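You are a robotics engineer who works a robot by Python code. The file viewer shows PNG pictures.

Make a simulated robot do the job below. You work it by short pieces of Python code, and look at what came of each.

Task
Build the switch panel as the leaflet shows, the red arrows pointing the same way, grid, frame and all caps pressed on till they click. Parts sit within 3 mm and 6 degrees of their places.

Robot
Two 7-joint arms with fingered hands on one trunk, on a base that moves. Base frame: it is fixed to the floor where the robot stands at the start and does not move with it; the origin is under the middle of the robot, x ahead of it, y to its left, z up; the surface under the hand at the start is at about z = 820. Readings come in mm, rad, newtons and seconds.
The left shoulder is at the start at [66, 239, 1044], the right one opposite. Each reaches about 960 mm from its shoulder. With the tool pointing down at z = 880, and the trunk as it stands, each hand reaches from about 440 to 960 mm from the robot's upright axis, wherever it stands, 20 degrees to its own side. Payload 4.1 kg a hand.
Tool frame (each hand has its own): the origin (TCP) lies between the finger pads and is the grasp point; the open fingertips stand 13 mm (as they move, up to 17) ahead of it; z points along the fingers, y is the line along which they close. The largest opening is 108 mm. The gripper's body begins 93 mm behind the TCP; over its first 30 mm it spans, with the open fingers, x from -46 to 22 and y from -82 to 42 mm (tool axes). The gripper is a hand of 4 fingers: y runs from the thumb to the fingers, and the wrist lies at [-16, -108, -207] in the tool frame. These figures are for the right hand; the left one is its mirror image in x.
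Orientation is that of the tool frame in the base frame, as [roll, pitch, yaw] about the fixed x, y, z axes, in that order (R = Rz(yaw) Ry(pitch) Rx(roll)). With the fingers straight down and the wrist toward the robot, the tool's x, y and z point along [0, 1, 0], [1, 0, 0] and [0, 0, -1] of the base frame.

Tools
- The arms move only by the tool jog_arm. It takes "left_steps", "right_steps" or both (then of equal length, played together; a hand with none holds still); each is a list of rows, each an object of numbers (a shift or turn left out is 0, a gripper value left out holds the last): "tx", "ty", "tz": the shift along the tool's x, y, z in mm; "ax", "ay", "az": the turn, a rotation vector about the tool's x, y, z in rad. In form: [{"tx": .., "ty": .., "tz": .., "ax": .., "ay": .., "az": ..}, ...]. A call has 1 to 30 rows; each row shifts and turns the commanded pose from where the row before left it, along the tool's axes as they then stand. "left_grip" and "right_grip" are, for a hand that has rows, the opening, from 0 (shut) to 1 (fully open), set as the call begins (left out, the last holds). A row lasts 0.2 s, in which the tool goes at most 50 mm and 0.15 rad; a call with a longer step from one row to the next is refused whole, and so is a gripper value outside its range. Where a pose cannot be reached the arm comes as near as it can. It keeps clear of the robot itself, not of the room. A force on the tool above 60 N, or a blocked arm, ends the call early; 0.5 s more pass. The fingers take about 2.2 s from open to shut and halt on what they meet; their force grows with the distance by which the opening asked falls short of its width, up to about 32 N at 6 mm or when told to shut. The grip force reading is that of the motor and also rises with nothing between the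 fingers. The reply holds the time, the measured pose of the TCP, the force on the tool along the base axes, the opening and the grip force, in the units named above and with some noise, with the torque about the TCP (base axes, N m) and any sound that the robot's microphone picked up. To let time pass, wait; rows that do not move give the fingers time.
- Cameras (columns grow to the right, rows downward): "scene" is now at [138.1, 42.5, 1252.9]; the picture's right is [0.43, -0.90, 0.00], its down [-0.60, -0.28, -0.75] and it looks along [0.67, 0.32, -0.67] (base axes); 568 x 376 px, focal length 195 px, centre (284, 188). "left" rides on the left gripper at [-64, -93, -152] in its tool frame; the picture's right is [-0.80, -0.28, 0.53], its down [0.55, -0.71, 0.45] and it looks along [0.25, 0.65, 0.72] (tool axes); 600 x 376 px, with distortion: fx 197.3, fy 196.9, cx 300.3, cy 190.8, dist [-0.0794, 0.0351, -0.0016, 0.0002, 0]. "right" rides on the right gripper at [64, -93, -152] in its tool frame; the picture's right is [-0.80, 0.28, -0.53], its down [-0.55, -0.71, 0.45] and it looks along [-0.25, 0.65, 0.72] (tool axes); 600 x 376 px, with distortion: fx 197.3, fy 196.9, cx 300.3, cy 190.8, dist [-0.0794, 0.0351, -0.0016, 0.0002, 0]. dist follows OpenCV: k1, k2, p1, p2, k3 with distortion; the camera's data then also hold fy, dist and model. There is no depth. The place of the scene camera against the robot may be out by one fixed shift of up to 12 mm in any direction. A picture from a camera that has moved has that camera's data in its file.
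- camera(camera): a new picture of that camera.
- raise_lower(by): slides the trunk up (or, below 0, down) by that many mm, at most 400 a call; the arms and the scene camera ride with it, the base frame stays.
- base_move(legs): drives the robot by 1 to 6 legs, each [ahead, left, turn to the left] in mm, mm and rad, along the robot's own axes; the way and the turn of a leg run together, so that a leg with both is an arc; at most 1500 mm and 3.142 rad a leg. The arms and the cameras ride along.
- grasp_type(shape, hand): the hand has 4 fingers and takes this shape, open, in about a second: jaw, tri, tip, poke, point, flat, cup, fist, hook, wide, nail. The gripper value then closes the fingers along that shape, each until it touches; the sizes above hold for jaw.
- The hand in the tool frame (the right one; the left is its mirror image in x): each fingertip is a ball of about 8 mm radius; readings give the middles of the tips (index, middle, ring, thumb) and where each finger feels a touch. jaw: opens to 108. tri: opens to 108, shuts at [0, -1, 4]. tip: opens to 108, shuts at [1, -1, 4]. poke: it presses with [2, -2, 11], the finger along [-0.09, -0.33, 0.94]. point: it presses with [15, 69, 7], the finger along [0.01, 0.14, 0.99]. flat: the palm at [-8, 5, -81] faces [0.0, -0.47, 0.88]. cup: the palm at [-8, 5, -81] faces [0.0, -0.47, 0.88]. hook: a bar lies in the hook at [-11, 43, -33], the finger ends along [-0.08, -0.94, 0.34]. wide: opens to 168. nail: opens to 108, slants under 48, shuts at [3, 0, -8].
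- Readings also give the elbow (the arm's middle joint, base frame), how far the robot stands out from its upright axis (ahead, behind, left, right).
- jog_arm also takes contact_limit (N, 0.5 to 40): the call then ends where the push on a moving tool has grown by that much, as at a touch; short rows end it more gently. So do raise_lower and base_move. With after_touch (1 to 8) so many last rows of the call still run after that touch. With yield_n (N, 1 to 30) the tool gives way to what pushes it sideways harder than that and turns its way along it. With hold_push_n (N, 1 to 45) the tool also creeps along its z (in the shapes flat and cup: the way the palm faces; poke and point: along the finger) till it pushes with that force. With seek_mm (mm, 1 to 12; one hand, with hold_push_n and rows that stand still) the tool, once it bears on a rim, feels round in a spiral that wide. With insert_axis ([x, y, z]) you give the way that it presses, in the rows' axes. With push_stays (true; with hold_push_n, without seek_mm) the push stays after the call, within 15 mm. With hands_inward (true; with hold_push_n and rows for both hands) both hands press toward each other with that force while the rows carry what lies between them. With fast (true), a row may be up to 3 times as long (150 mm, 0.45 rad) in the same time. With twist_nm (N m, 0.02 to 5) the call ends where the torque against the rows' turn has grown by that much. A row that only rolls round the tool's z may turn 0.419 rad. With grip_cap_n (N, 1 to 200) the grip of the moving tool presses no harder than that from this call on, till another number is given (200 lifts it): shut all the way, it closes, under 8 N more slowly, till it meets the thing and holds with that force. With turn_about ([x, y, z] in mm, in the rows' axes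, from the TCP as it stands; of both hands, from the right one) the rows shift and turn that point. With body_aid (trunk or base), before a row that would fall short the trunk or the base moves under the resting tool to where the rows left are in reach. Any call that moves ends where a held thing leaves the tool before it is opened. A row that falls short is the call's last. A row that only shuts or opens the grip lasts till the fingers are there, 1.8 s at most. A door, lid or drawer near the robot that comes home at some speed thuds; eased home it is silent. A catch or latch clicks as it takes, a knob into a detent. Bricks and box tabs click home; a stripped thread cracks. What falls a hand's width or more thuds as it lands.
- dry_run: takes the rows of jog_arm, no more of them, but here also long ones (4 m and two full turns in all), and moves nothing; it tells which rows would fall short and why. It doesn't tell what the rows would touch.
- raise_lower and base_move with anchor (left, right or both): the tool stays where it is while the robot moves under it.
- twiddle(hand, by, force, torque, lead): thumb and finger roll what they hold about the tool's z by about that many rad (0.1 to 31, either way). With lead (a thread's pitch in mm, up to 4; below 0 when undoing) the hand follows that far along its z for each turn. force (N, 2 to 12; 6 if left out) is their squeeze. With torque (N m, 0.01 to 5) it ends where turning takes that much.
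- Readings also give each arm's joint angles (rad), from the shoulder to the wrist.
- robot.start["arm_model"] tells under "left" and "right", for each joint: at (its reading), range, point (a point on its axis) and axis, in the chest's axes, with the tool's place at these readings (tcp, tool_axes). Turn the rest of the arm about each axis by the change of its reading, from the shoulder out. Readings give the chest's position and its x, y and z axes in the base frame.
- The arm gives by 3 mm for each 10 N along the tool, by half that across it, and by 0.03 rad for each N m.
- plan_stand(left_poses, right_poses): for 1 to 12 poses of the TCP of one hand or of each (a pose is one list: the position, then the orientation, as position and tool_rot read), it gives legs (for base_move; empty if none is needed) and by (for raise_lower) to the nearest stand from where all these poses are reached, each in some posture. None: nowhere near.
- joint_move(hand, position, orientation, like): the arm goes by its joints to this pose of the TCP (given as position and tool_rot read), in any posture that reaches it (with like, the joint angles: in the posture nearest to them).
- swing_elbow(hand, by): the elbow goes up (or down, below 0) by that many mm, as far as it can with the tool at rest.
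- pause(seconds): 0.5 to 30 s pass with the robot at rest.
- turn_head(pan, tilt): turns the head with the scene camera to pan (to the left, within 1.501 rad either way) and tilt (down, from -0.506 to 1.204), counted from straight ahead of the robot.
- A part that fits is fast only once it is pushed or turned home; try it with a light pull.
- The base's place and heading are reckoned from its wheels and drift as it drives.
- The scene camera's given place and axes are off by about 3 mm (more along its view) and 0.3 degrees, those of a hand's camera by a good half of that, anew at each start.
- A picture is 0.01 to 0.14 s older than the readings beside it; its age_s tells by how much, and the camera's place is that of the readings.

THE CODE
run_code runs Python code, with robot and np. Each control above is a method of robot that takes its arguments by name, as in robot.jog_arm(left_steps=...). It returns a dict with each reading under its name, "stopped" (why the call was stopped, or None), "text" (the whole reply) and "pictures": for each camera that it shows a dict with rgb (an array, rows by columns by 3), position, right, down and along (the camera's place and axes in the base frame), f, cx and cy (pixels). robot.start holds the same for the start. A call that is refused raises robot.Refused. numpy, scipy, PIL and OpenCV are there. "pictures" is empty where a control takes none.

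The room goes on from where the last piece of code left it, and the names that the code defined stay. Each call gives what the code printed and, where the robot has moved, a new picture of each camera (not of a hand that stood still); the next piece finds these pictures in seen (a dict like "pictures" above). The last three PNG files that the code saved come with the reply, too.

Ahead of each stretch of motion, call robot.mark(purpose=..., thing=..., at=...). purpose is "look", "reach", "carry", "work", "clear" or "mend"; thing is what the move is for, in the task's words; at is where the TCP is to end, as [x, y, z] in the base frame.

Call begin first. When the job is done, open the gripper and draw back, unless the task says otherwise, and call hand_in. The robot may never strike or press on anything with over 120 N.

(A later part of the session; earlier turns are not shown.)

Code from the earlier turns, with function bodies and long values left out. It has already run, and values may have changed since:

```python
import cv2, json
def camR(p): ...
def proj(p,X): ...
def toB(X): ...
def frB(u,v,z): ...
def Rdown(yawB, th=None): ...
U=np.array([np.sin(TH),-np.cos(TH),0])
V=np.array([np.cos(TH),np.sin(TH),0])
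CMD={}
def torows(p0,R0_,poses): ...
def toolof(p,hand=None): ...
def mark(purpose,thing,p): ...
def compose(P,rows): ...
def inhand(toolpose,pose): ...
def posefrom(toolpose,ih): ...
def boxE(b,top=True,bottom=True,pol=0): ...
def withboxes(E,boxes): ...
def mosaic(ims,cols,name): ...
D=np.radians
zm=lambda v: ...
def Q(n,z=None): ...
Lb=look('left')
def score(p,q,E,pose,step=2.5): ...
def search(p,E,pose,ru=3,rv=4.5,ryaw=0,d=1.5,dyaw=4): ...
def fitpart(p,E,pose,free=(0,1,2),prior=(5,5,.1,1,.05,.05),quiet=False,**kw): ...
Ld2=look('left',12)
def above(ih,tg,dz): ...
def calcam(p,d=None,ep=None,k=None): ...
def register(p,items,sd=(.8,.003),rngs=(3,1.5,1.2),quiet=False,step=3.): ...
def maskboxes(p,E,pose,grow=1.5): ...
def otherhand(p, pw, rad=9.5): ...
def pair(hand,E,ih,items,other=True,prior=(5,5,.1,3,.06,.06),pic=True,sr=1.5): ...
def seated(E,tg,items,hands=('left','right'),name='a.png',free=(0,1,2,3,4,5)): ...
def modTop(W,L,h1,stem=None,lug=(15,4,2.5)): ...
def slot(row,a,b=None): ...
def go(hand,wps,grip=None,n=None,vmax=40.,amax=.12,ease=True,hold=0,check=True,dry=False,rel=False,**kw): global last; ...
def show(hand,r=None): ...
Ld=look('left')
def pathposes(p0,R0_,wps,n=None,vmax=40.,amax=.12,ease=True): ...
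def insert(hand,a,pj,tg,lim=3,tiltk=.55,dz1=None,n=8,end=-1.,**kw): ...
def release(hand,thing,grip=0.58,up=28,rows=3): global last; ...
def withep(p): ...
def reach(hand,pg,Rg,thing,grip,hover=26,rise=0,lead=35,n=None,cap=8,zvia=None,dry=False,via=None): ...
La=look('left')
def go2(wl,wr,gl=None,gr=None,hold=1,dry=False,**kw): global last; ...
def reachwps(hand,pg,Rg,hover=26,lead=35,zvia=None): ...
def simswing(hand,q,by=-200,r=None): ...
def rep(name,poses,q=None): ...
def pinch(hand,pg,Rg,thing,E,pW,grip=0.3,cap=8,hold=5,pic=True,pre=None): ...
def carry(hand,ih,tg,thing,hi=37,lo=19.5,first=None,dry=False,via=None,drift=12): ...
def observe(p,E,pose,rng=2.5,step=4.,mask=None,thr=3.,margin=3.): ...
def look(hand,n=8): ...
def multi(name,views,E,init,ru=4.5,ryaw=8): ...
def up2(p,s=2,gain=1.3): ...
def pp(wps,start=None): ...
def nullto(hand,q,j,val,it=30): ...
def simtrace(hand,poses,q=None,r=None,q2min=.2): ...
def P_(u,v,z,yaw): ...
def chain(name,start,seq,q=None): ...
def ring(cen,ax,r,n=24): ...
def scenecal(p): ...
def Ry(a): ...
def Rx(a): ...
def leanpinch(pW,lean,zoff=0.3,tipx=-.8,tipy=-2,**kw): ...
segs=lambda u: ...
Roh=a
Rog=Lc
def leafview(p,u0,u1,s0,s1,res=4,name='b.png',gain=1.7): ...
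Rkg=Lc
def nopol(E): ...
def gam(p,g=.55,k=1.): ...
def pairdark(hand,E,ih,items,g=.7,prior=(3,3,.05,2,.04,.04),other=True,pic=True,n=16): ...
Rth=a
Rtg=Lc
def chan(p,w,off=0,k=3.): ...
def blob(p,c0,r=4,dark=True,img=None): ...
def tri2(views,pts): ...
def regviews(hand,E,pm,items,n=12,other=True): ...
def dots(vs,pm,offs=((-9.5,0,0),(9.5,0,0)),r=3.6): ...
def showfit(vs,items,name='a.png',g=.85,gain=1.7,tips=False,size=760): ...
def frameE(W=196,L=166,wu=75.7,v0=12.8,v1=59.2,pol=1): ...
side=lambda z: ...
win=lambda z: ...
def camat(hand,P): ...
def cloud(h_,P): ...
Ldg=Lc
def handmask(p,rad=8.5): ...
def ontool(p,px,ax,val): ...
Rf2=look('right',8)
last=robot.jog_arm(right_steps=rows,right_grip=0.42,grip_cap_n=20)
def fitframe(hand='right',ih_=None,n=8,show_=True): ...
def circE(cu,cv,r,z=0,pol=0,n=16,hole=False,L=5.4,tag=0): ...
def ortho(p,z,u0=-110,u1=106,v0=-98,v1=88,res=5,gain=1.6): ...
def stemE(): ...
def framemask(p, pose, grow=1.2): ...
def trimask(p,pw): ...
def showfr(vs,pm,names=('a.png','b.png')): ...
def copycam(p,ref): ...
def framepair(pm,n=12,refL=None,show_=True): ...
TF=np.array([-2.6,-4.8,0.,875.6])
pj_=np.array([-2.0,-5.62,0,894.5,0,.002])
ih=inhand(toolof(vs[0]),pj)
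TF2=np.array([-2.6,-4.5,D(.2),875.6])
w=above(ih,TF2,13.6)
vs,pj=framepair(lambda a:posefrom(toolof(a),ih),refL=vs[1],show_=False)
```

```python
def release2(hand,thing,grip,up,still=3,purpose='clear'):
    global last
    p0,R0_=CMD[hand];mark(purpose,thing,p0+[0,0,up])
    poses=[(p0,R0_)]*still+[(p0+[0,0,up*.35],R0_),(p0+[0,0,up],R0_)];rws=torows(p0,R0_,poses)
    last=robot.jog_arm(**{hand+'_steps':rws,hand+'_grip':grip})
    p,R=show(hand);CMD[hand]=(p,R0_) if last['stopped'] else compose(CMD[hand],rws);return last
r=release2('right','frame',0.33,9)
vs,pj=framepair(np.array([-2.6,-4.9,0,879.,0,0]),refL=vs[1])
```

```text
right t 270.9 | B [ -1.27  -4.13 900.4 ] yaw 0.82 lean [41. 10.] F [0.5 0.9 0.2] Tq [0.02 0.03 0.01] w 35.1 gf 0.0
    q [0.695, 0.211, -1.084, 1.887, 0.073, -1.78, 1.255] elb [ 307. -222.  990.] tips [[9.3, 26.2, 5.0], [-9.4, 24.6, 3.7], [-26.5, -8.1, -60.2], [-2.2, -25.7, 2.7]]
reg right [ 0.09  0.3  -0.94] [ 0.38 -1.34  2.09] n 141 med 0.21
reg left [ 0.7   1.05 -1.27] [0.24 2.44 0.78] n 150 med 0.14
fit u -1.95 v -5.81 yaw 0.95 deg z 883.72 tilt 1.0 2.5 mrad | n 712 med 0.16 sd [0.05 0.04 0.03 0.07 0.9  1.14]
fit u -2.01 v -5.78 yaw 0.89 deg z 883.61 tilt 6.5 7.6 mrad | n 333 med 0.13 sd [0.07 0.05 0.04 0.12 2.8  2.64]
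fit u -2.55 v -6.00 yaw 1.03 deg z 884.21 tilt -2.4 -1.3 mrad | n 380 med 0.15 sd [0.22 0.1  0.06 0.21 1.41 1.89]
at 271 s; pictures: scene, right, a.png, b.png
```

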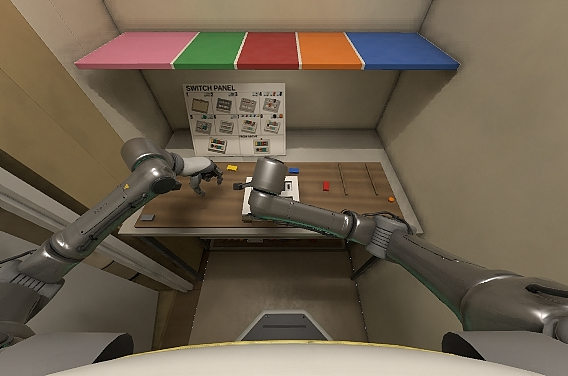

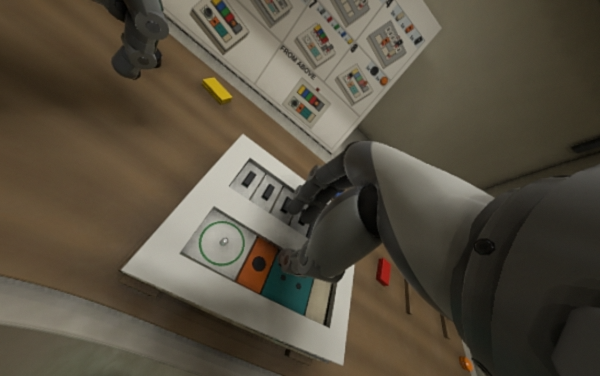

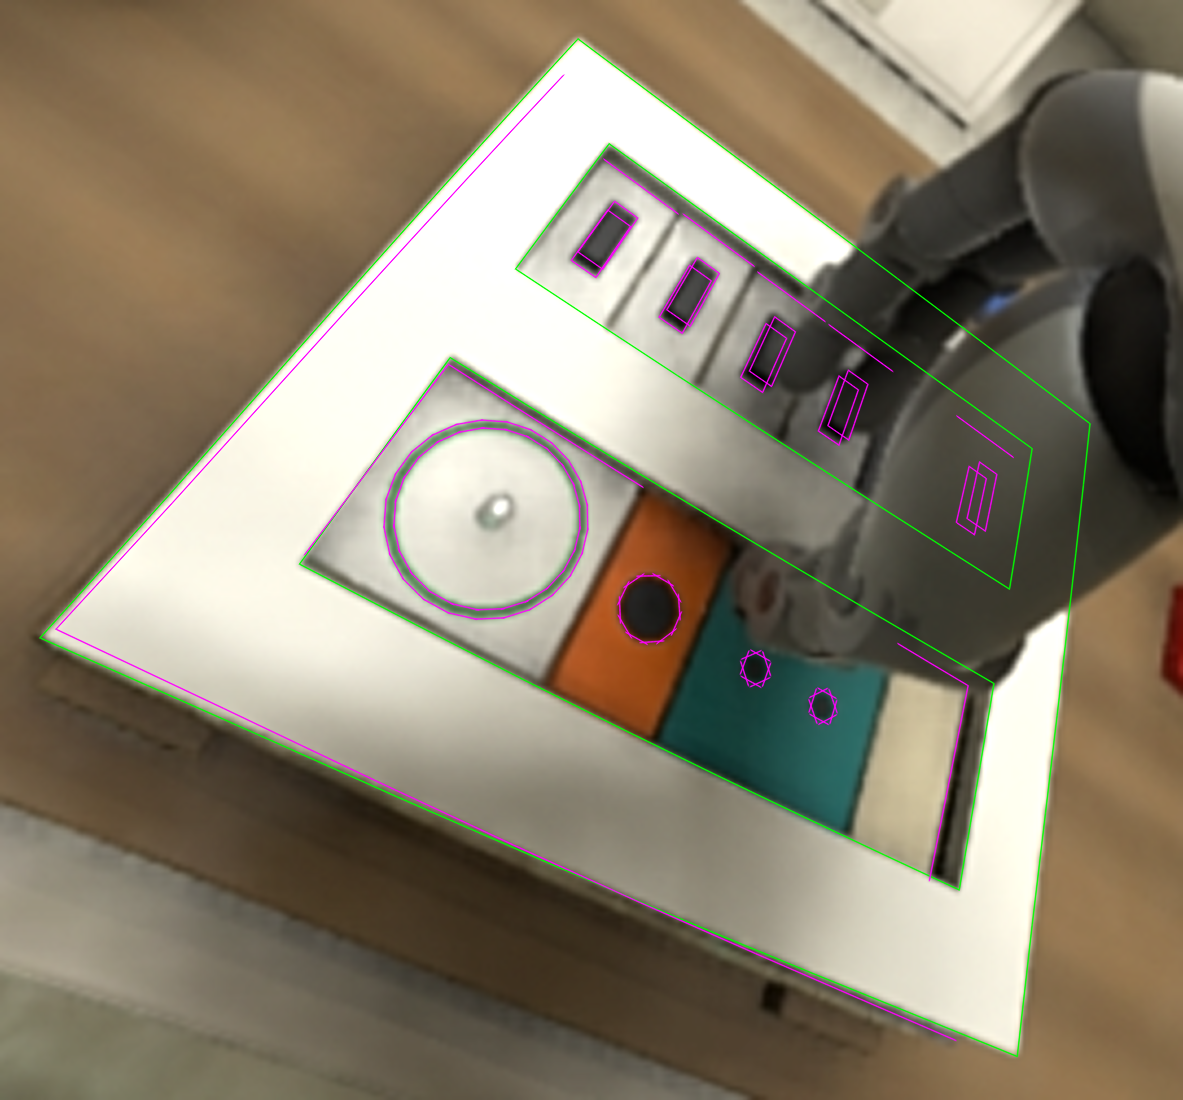

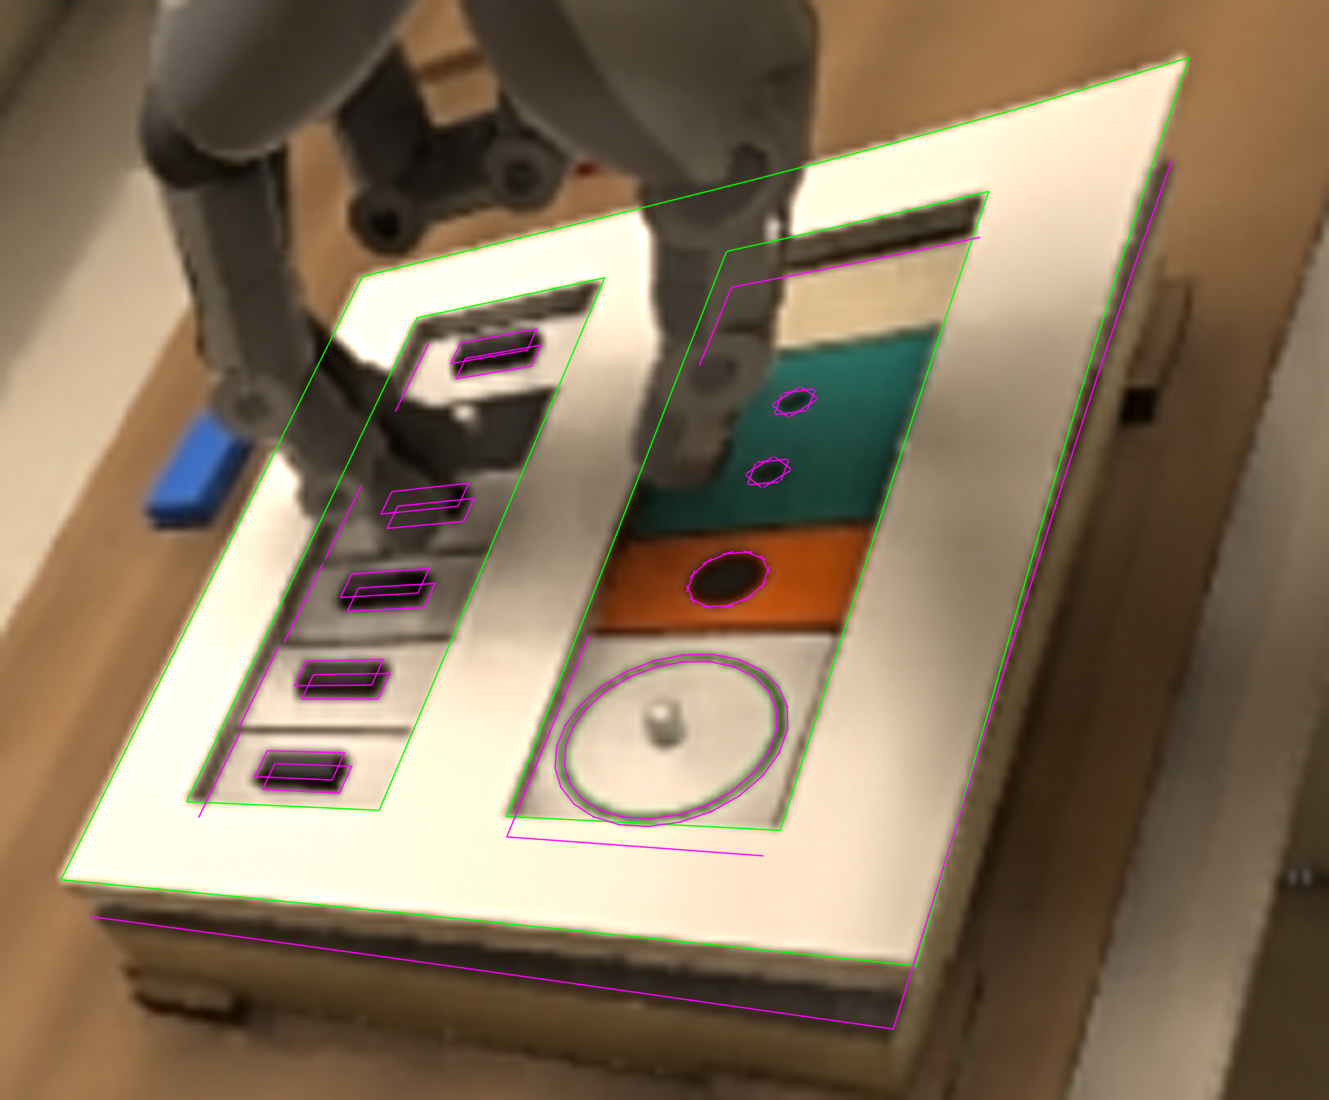

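```python
FR0=pj.copy();Lref=vs[1]
th=np.array([-2.2,-25.7,2.7]);Rn=Rdown(0)@Rx(D(-9))
def thumbat(u,v,z,R=None):
    R=Rn if R is None else R;return (frB(u,v,z)-R@th,R)
p0,R0_=CMD['right'];s0=thumbat(-61,-28.5,889.6)
wps=[(p0+[0,0,5]-12*U,R0_,14),(s0[0]+[0,0,9]+6*U,s0[1],22),(s0[0],s0[1],5)]
poses=go('right',wps,dry=True)
print(min(np.linalg.norm(cloud('right',P)[:,None]-cloud('left',CMD['left'])[None],axis=2).min() for P in poses))
print(np.array([np.r_[toB(p+R@th),toB(p+R@np.array([9.3,26,5]))] for p,R in poses]).round(1))
```

```text
right sim: err 0.0 limit margin 0.21 q [ 0.72  0.11 -1.2   1.77 -0.1  -1.71  1.38] elbow [ 267. -222.  986.] hand[R,L,shelf,table,leaf] [497. 387. 223.   8. 193.] elb [240. 808. 447. 154. 496.] rows 6
38.55600584224148
[[ -7.  -28.1 900.8 -19.   23.5 898.7]
 [-25.4 -28.3 901.2 -37.3  23.4 901.7]
 [-46.7 -28.5 899.3 -58.4  23.1 903.6]
 [-56.6 -28.5 896.2 -68.1  22.9 902. ]
 [-59.3 -28.5 892.2 -70.8  22.9 898. ]
 [-61.  -28.5 889.6 -72.5  22.9 895.4]]
at 271 s; pictures: none, as the robot has not moved
```

```python
mark('mend','frame',s0[0])
r=go('right',wps,hold=1)
vs,pj=framepair(FR0,refL=Lref)
tp,tR=toolof(calcam_raw(vs[0])) if False else toolof(vs[0])
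def regtool(p):
    # tool pose implied by the registered camera
    q=calcam(p);q0=calcam({k:v for k,v in p.items() if k!='d'});tp,tR=toolof(p)
    dR=camR(q).T@camR(q0);return q['position']+dR@(tp-q0['position']),dR@tR
tp,tR=regtool(vs[0]);print('thumb',toB(tp+tR@th),'tool',toB(tp))
```

```text
right sim: err 0.0 limit margin 0.21 q [ 0.72  0.11 -1.2   1.77 -0.1  -1.71  1.38] elbow [ 267. -222.  986.] hand[R,L,shelf,table,leaf] [497. 387. 223.   8. 193.] elb [240. 808. 447. 154. 496.] rows 7
right t 272.4 | B [-62.6   -2.53 896.54] yaw 0.16 lean [  2. 155.] F [ 0.4 -0.6 -0.2] Tq [ 0.   -0.02  0.  ] w 35.1 gf 0.0
    q [0.712, 0.112, -1.194, 1.768, -0.098, -1.703, 1.37] elb [ 270. -223.  987.] tips [[8.2, 24.3, 4.8], [-9.4, 24.6, 3.7], [-26.5, -8.1, -60.2], [-2.2, -25.7, 2.7]]
    meas-cmd [0.6  1.01 0.25] [ 2. -2. -3.]
reg right [ 0.03  1.45 -1.96] [-0.42 -3.09  0.45] n 65 med 0.20
reg left [ 0.85  0.94 -0.64] [1.24 3.4  1.38] n 79 med 0.17
fit u -2.32 v -5.92 yaw 1.00 deg z 883.92 tilt -2.3 -4.0 mrad | n 516 med 0.18 sd [0.1  0.06 0.04 0.12 1.12 1.77]
fit u -2.23 v -5.64 yaw 1.04 deg z 883.61 tilt 1.4 -1.6 mrad | n 253 med 0.17 sd [0.12 0.11 0.05 0.19 2.07 3.09]
fit u -1.84 v -5.91 yaw 0.97 deg z 883.53 tilt -1.0 -0.8 mrad | n 266 med 0.14 sd [0.28 0.1  0.07 0.25 1.99 2.76]
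thumb [-60.4  -30.08 889.99] tool [-62.7   -5.1  896.58]
at 272 s; pictures: scene, right, a.png, b.png
```

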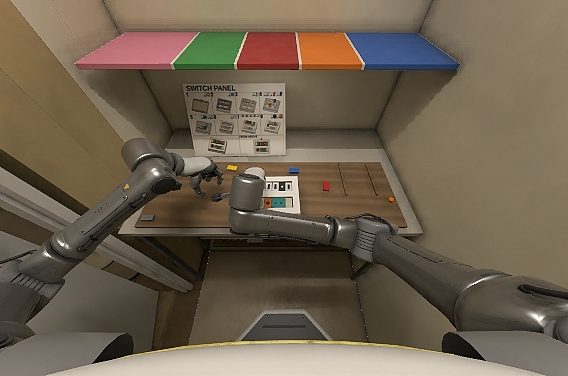

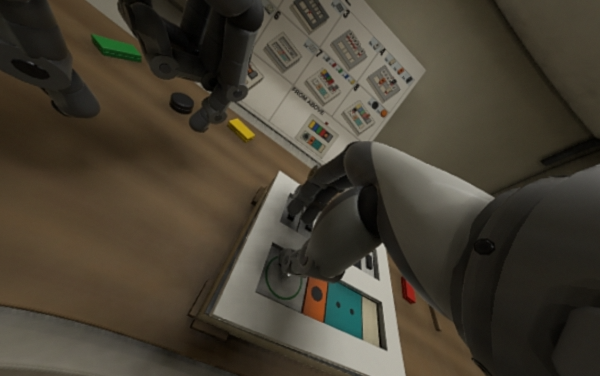

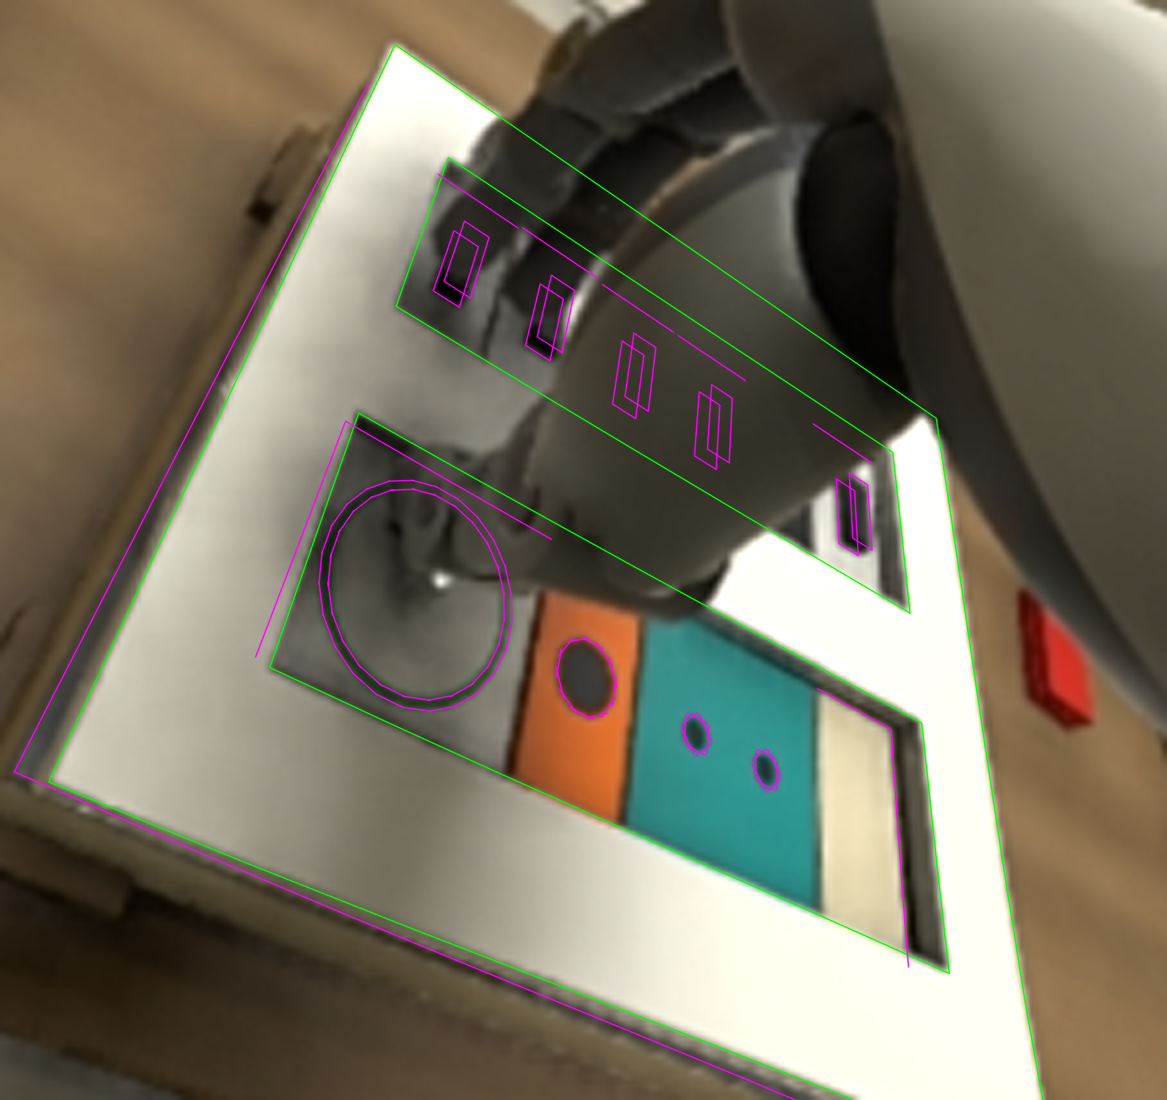

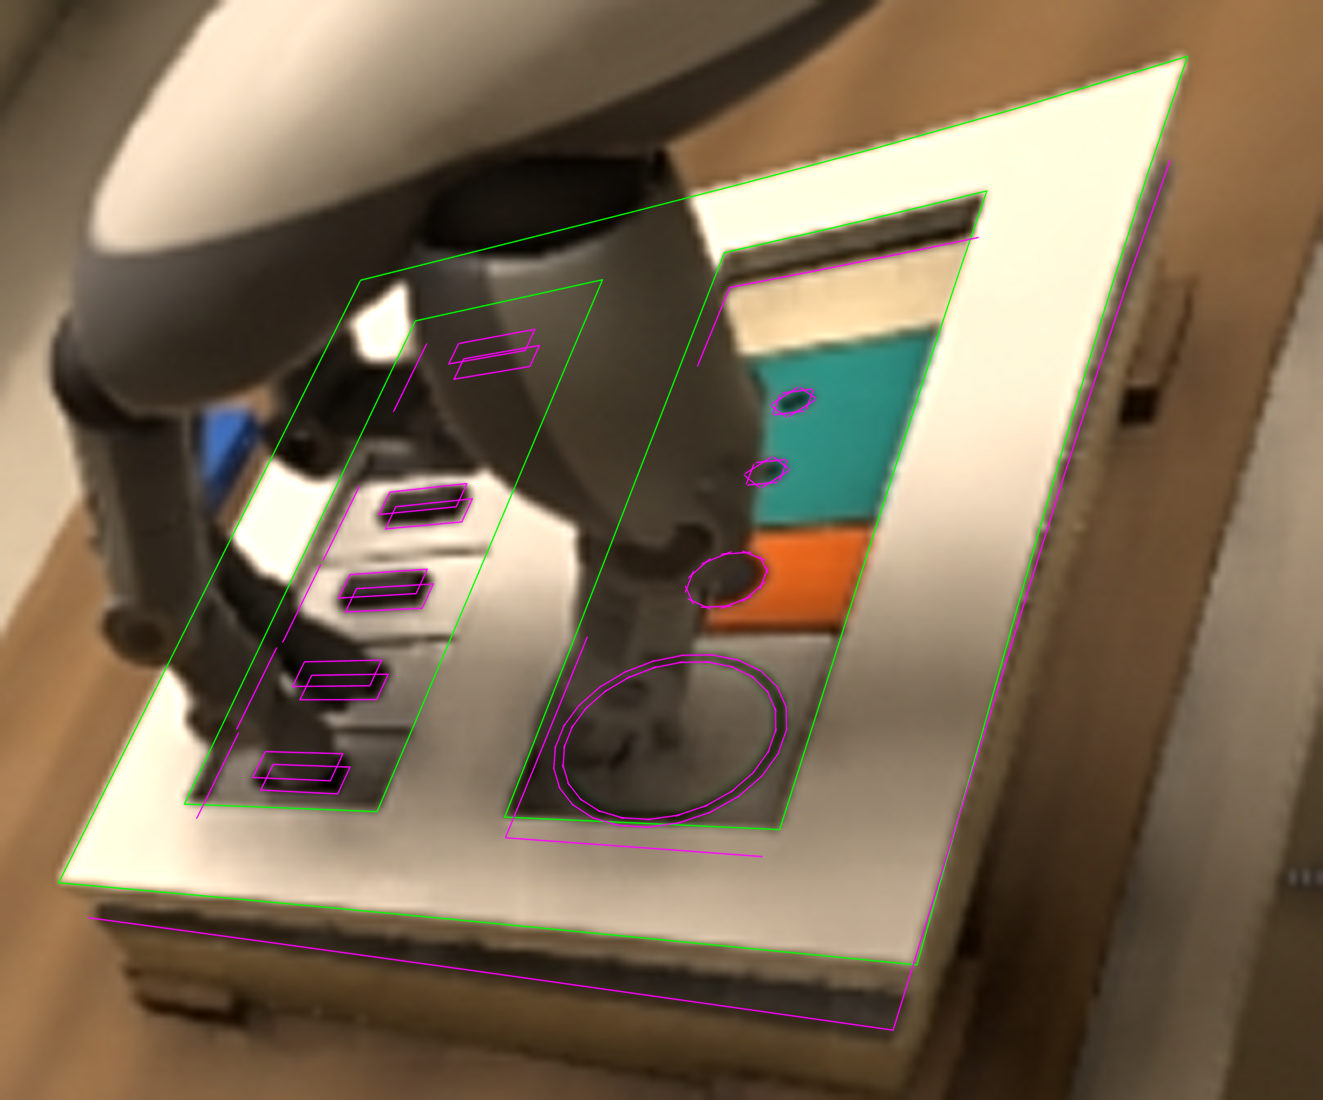

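```python
p0,R0_=CMD['right']
w1=p0+3.5*V+[0,0,-1.2];w2=p0+7.0*V-.9*U+[0,0,-1.2]
mark('work','frame',w2)
r=go('right',[(w1,R0_,1.8),(w2,R0_,.8)],ease=False,check=False,contact_limit=4,hold=1)
vs,pj=framepair(FR0,refL=Lref)
tp,tR=regtool(vs[0]);print('thumb',toB(tp+tR@th),'tool',toB(tp))
```

```text
right t 274.2 | B [-64.58   2.55 895.28] yaw 0.17 lean [  1. 154.] F [ 0.3 -0.3 -0.1] Tq [ 0.01 -0.03 -0.01] w 35.1 gf 0.1
    q [0.717, 0.11, -1.189, 1.745, -0.093, -1.684, 1.368] elb [ 266. -223.  988.] tips [[8.2, 24.3, 4.8], [-9.4, 24.6, 3.7], [-26.5, -8.1, -60.2], [-2.2, -25.7, 2.7]]
    meas-cmd [-0.78 -1.42  0.07] [ 2.  0. -2.]
reg right [-0.05  0.77 -0.56] [-0.8  -1.98 -2.11] n 66 med 0.19
reg left [ 0.68  1.42 -1.14] [1.52 2.83 0.61] n 89 med 0.19
fit u -2.59 v -5.52 yaw -0.19 deg z 877.64 tilt 3.8 2.9 mrad | n 518 med 0.24 sd [0.1  0.07 0.05 0.14 1.3  1.95]
fit u -2.06 v -5.15 yaw -0.40 deg z 875.84 tilt 17.7 -8.6 mrad | n 236 med 0.23 sd [0.16 0.12 0.06 0.39 3.07 3.99]
fit u -1.94 v -5.36 yaw -0.21 deg z 877.12 tilt 6.0 7.2 mrad | n 275 med 0.18 sd [0.32 0.12 0.07 0.3  2.32 3.  ]
thumb [-62.16 -23.54 888.39] tool [-64.48   1.45 894.94]
at 274 s; pictures: scene, right, a.png, b.png
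```

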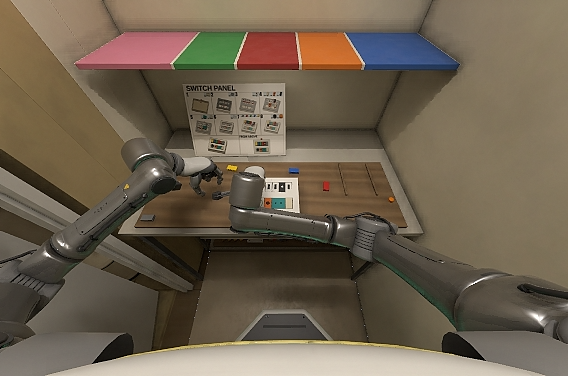

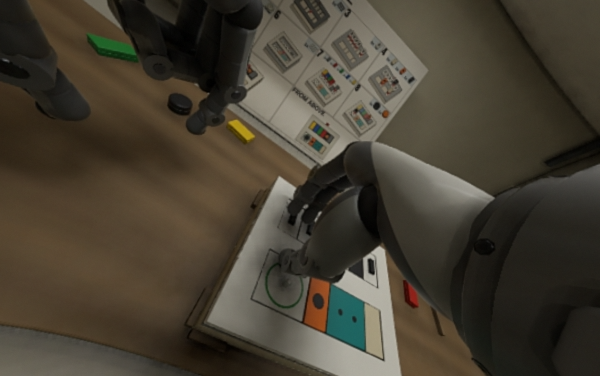

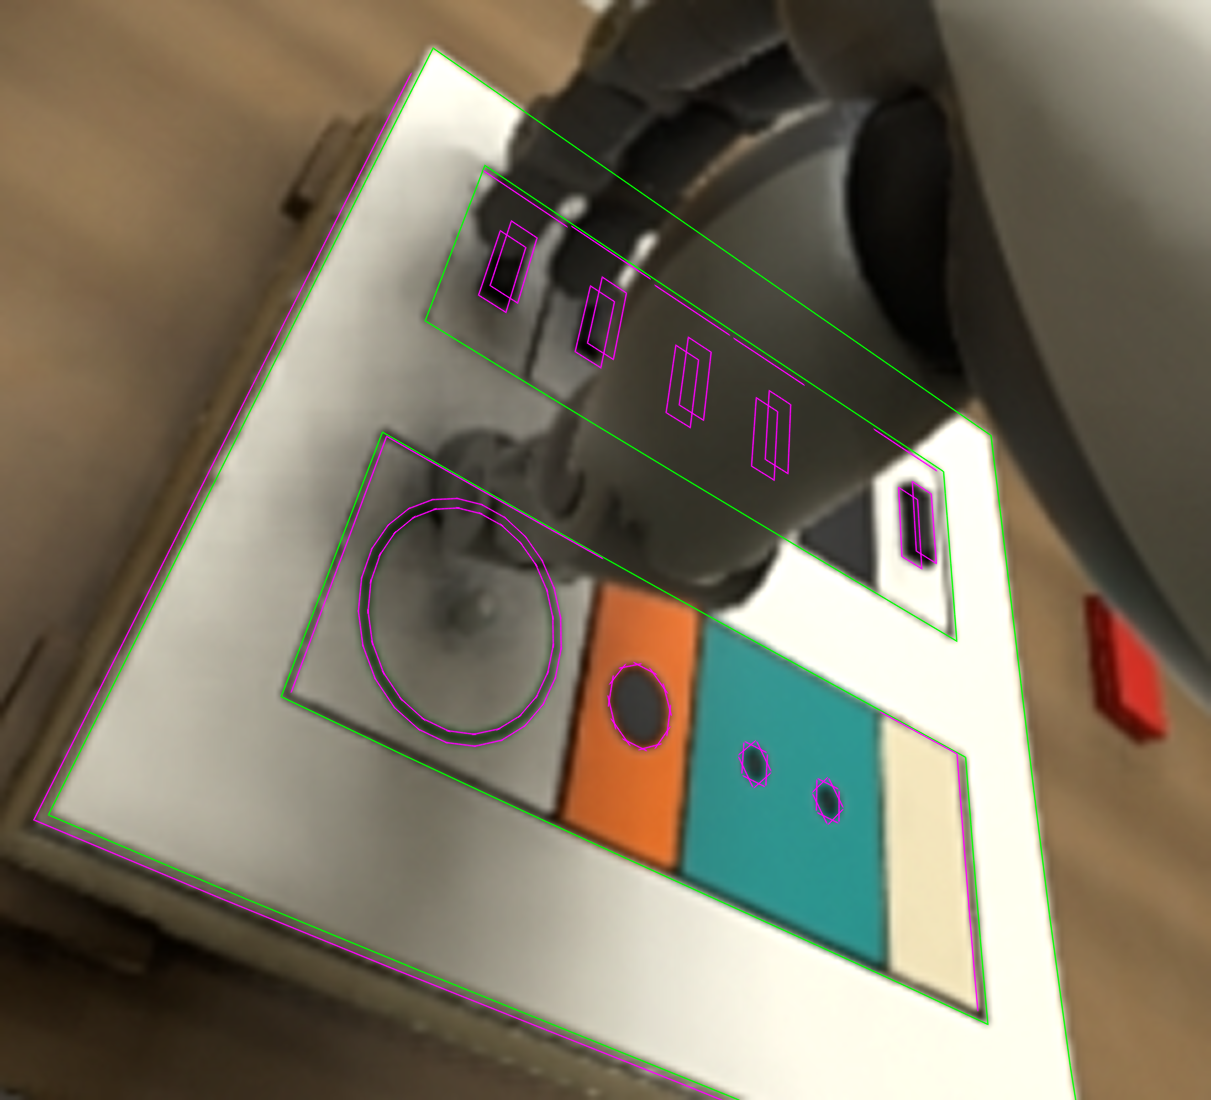

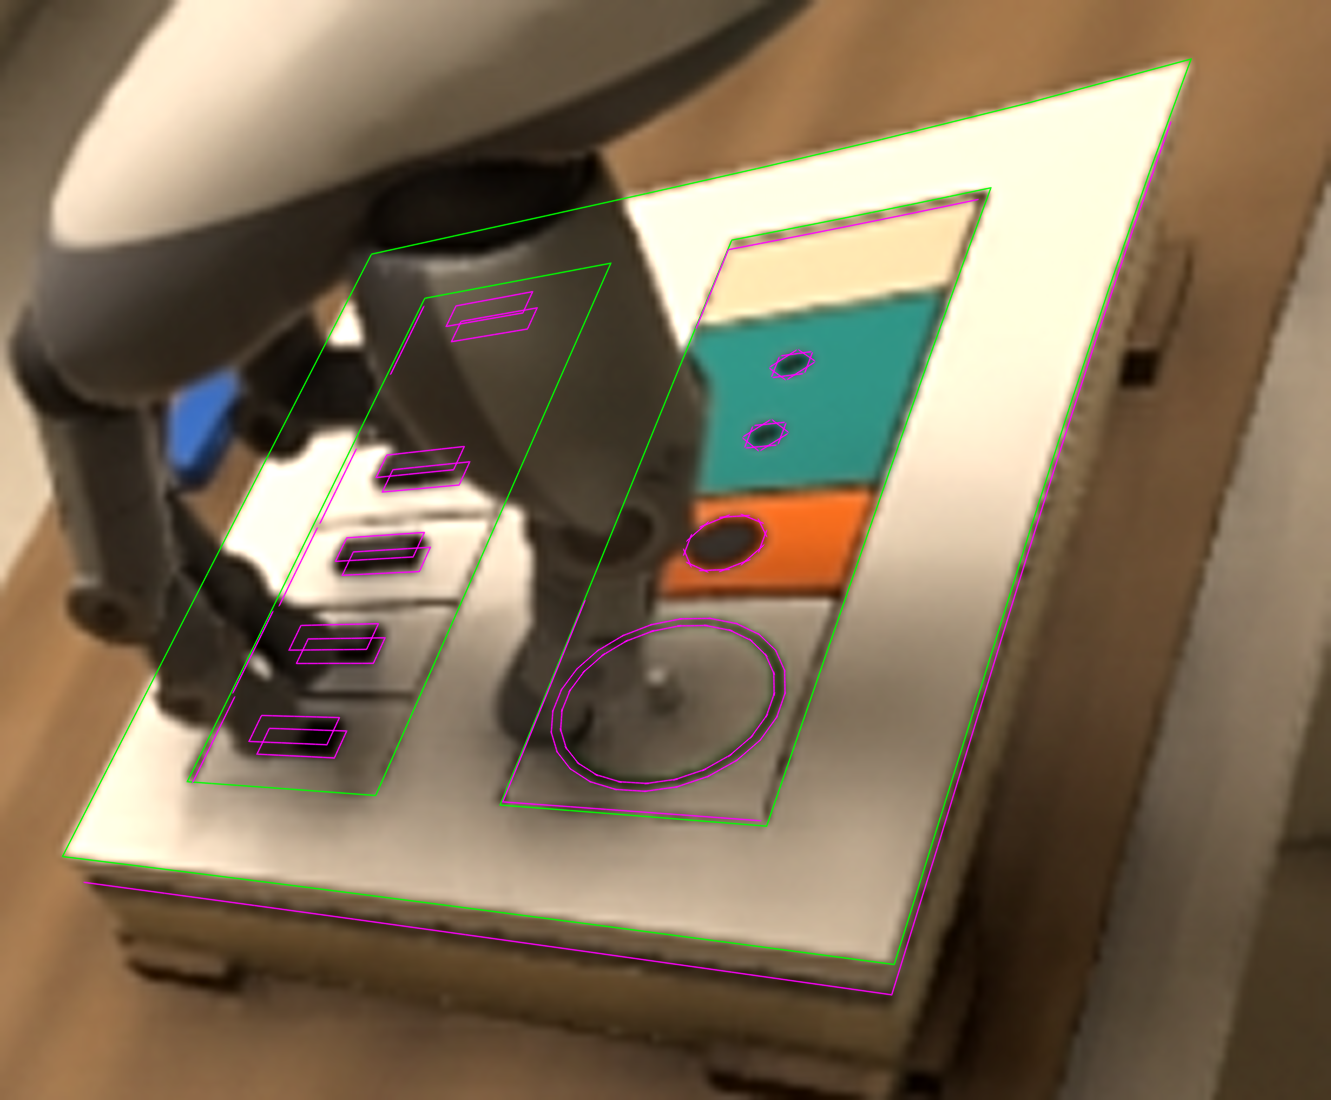

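```python
p0,R0_=CMD['right'];Rp=Rdown(0);pp_=frB(-2.5,-3.5,877.6+19)
mark('reach','frame',frB(-2.5,-3.5,891))
wps=[(p0+[0,0,8]+3*U,R0_,9),(pp_+[0,0,6]-10*U,Rp,16),(pp_,Rp,8)]
r=go('right',wps,grip=0.0,grip_cap_n=12,hold=1)
vs,pj=framepair(pj,refL=Lref,show_=False);Fpre=(vs,pj)
```

```text
right sim: err 0.0 limit margin 0.24 q [ 0.67  0.21 -1.07  1.89  0.08 -1.75  1.27] elbow [ 311. -227.  984.] hand[R,L,shelf,table,leaf] [492. 387. 226.  12. 190.] elb [229. 808. 450. 154. 497.] rows 8
right t 276.3 | B [ -2.12  -2.33 897.14] yaw 0.25 lean [0. 3.] F [ 0.6 -0.8 -0.3] Tq [ 0.   -0.02  0.  ] w 0.0 gf 11.5
    q [0.716, 0.25, -1.112, 1.902, 0.122, -1.745, 1.33] elb [ 319. -213.  998.] tips [[9.5, 4.1, 3.5], [-10.0, 1.6, 3.2], [-27.4, -8.4, -60.8], [0.9, -5.8, 2.3]]
    meas-cmd [0.38 1.17 0.54] [-3. -0. -4.]
reg right [-0.26  0.67 -1.66] [-2.72 -0.54  0.8 ] n 131 med 0.22
reg left [ 0.57  1.25 -1.06] [1.08 3.   1.05] n 148 med 0.16
fit u -2.13 v -5.24 yaw -0.32 deg z 877.44 tilt 6.0 5.3 mrad | n 719 med 0.24 sd [0.05 0.04 0.03 0.08 1.16 1.37]
fit u -2.45 v -5.14 yaw -0.39 deg z 877.40 tilt 22.8 18.0 mrad | n 332 med 0.18 sd [0.09 0.05 0.04 0.14 3.99 3.59]
fit u -2.55 v -5.43 yaw -0.31 deg z 877.68 tilt 1.2 1.1 mrad | n 382 med 0.21 sd [0.29 0.11 0.06 0.27 2.09 2.55]
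at 276 s; pictures: scene, right
```

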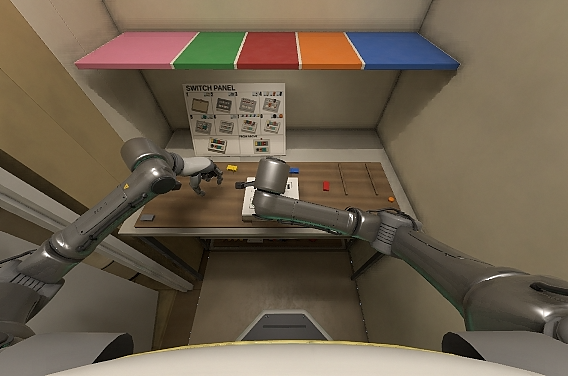

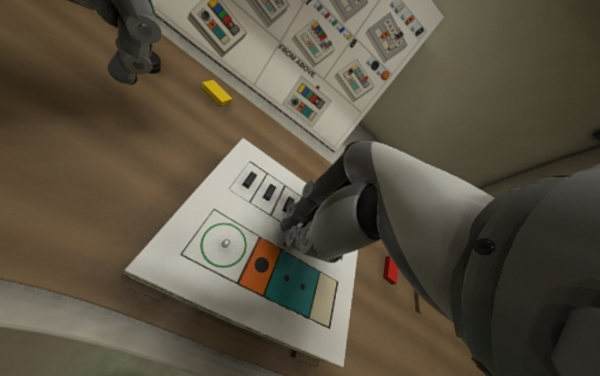

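```python
def press(hand,thing,depth,lim=30,step=2.5,back=(7,9)):
    global last
    p0,R0_=CMD[hand];mark('work',thing,p0-[0,0,depth*.4])
    dn=R0_.T@np.array([0,0,-1.]);row=lambda d:dict(tx=float(dn[0]*d),ty=float(dn[1]*d),tz=float(dn[2]*d))
    rws=[row(step) for i in range(int(np.ceil(depth/step)))]+[row(-b) for b in back]
    last=robot.jog_arm(**{hand+'_steps':rws},contact_limit=lim,after_touch=len(back))
    p,R=show(hand);CMD[hand]=(np.r_[p0[:2]*.5+p[:2]*.5,p[2]],R0_);return last
r=press('right','frame',24,30,back=(8,12))
vs,pj=framepair(pj,refL=Lref)
```

```text
right t 279.6 | B [ -1.97  -4.73 900.31] yaw -0.15 lean [-2.  3.] F [-0.2 -0.5  0. ] Tq [ 0.02 -0.01  0.01] w 0.0 gf 12.0
    q [0.707, 0.241, -1.1, 1.908, 0.113, -1.759, 1.323] elb [ 320. -215.  995.] tips [[9.5, 4.1, 3.5], [-8.2, 1.0, 2.9], [-27.3, -4.0, -71.7], [2.3, -5.0, 2.3]]
   >> a touch in row 11; it went on from row 12
   >> heard: snap
reg right [-0.86  0.42 -1.43] [-2.24 -1.64  0.41] n 130 med 0.21
reg left [ 0.47  1.12 -1.45] [0.66 3.18 0.87] n 150 med 0.16
fit u -2.53 v -5.42 yaw -0.33 deg z 876.25 tilt 5.6 4.5 mrad | n 696 med 0.20 sd [0.05 0.04 0.03 0.08 1.13 1.34]
fit u -2.77 v -5.35 yaw -0.41 deg z 876.18 tilt 19.2 15.5 mrad | n 321 med 0.13 sd [0.09 0.05 0.04 0.14 3.74 3.41]
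fit u -2.74 v -5.42 yaw -0.30 deg z 876.27 tilt 2.2 0.9 mrad | n 378 med 0.19 sd [0.29 0.11 0.06 0.27 2.08 2.55]
at 280 s; pictures: scene, a.png, b.png
```

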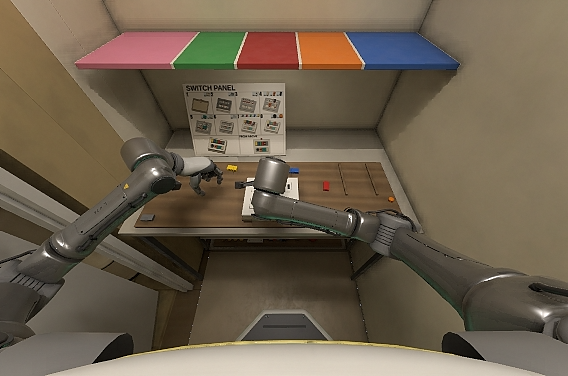

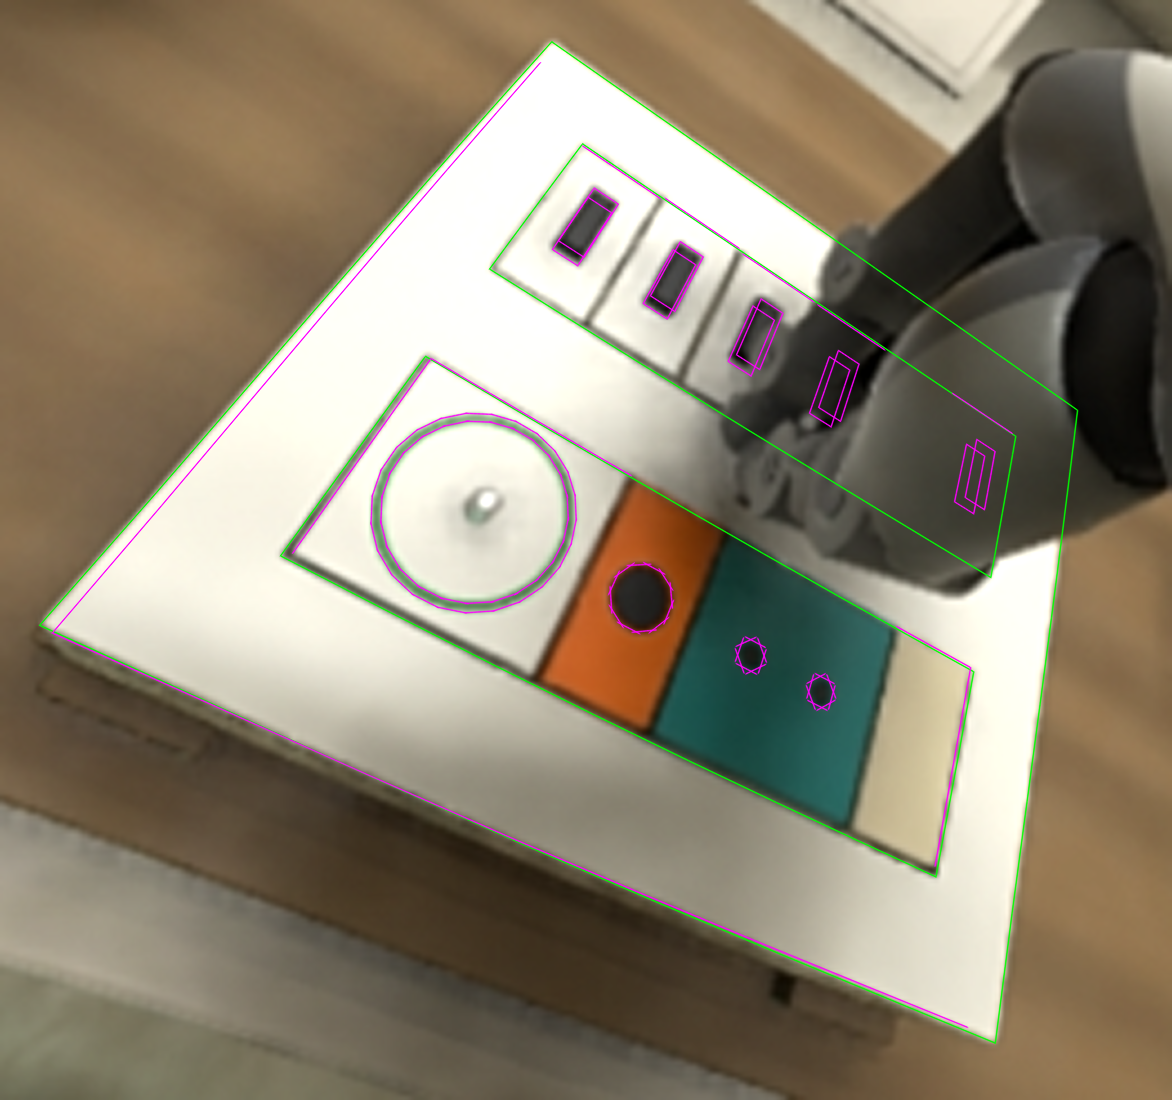

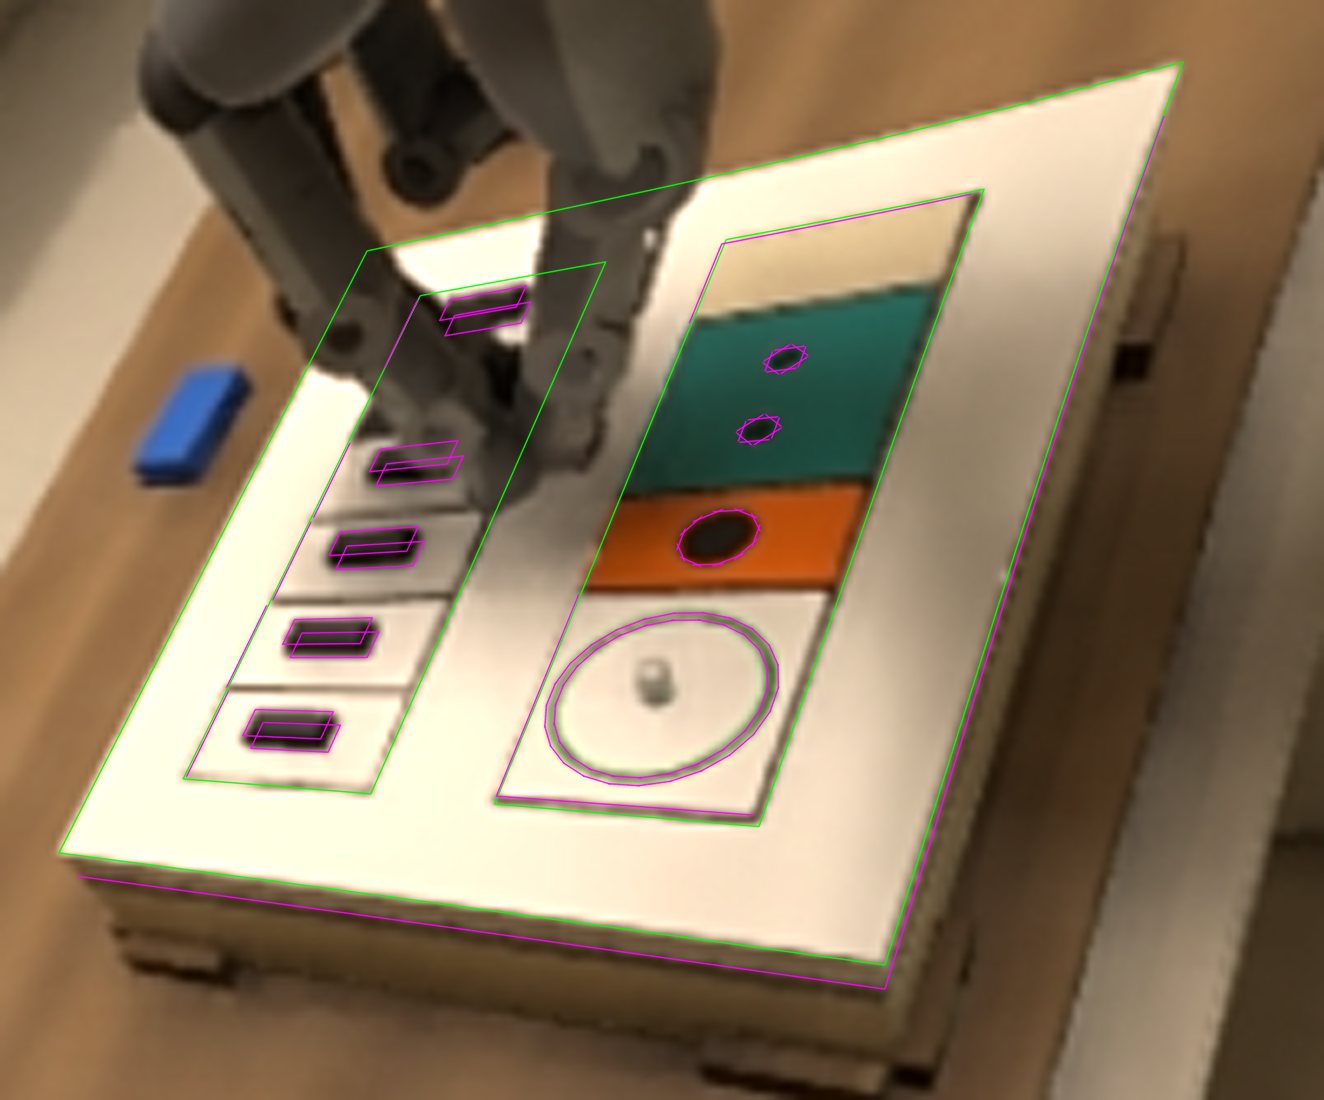

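```python
FPOSE=pj.copy();Rfp,Lfp=vs
CAPS={'green':[-371,150,D(-23)],'yellow':[-181,167,D(78)],'grey':[-447,-76,D(90)],'blue':[90,150,D(88)],'red':[213,68,D(-7)]}
ST={k:v for k,v in globals().items() if isinstance(v,dict) and 'rgbf' in v and v.get('hand') in('left','right') and 'tips' in v and k[0] in 'LR'}
def capE(W=23,L=41,H=7): return withboxes(boxE((-W/2,W/2,-L/2,L/2,-H,0),pol=2),[(-W/2,W/2,-L/2,L/2,-H,0)])
def visible_in(X,minres=0):
    out=[]
    for k,p in ST.items():
        q=calcam(p);cc=camR(q)@(X-q['position']);a=proj(q,X)
        if cc[2]>30 and np.hypot(cc[0],cc[1])<1.5*cc[2] and 25<a[0]<575 and 20<a[1]<356:
            m=handmask(p);x,y=np.round(a).astype(int)
            if not m[max(y-14,0):y+14,max(x-14,0):x+14].any(): out.append((round(np.linalg.norm(cc)),k,a.round().astype(int).tolist()))
    return sorted(out)
for k,c_ in CAPS.items(): print(k,visible_in(frB(c_[0],c_[1],840))[:9])
print('bk',visible_in(frB(-266,132,843))[:9]);print('ok',visible_in(frB(452,3,843))[:9])
```

```text
green [(198, 'La', [391, 269]), (237, 'Ld', [336, 188]), (292, 'Lb', [290, 145]), (308, 'L', [301, 155]), (391, 'Lfp', [216, 305]), (391, 'Lq', [215, 308]), (391, 'Lref', [216, 305]), (392, 'Lf1', [216, 305]), (392, 'Lf11', [216, 304])]
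yellow [(266, 'L9', [321, 126]), (269, 'Ld', [548, 102]), (280, 'Rkg', [168, 84]), (293, 'Lc', [217, 284]), (293, 'Ldg', [217, 284]), (295, 'Rk2', [167, 101]), (295, 'Rkh', [167, 101]), (296, 'L8', [333, 148]), (298, 'L10', [332, 153])]
grey [(189, 'Lb', [328, 353]), (213, 'L', [341, 346]), (239, 'Ld2', [337, 350]), (239, 'Le', [337, 350]), (512, 'L6', [324, 356]), (573, 'Rk', [318, 95]), (711, 'Rc_', [300, 26]), (712, 'Ra', [294, 31])]
blue [(185, 'Lc', [464, 213]), (185, 'Ldg', [464, 213]), (208, 'Ldh', [457, 221]), (271, 'Rtg', [162, 146]), (278, 'L13', [333, 134]), (283, 'L12', [337, 139]), (288, 'Rth', [168, 159]), (289, 'Rf7', [67, 40]), (290, 'L11', [338, 145])]
red [(179, 'Rf2', [118, 185]), (179, 'Rf3', [118, 185]), (183, 'Rf5', [118, 186]), (183, 'Rf9', [97, 198]), (185, 'Rc_', [251, 302]), (185, 'Rf8', [98, 199]), (188, 'Rf6', [115, 199]), (190, 'Rf7', [112, 190]), (202, 'Rf1', [123, 203])]
bk [(220, 'Ld', [442, 169]), (292, 'Lb', [352, 96]), (308, 'L', [360, 110]), (319, 'Ld2', [356, 128]), (319, 'Le', [356, 128]), (327, 'Rh', [129, 60]), (337, 'Rg_', [133, 74]), (344, 'Rk2', [81, 37]), (344, 'Rkh', [81, 37])]
ok [(253, 'Roh', [279, 193]), (442, 'R10', [352, 347]), (442, 'R11', [352, 346]), (442, 'R12', [352, 346]), (442, 'R13', [352, 346]), (442, 'R14', [352, 346]), (442, 'R15', [352, 346]), (442, 'R16', [352, 346]), (442, 'R6', [352, 346])]
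at 280 s; pictures: none, as the robot has not moved
```

```python
def crop(p,X,r=40,size=400,gain=1.7,g=.85):
    a=proj(calcam(p),X);x0=int(np.clip(a[0]-r,0,600-2*r));y0=int(np.clip(a[1]-r,0,376-2*r))
    im=255*np.clip(p['rgbf'][y0:y0+2*r,x0:x0+2*r]*gain/255,0,1)**g;return cv2.resize(im,(size,size),interpolation=cv2.INTER_CUBIC).clip(0,255).astype(np.uint8)
X=lambda k:frB(CAPS[k][0],CAPS[k][1],838)
ims=[crop(Ldg,X('blue'),48),crop(Rtg,X('blue'),32),crop(Rf2,X('red'),60),crop(Rth,X('red'),24),crop(La,X('green'),40),crop(Rkg,X('yellow'),30),crop(Lb,X('grey'),40),crop(Ld2,X('grey'),32),
 crop(Ld,frB(-266,132,840),30),crop(Ldg,frB(-266,132,840),24),crop(Roh,frB(452,3,838),14),crop(Rog,frB(452,3,838),14)]
mosaic(ims,4,'a.png')
```

```text
at 280 s; pictures: a.png
```

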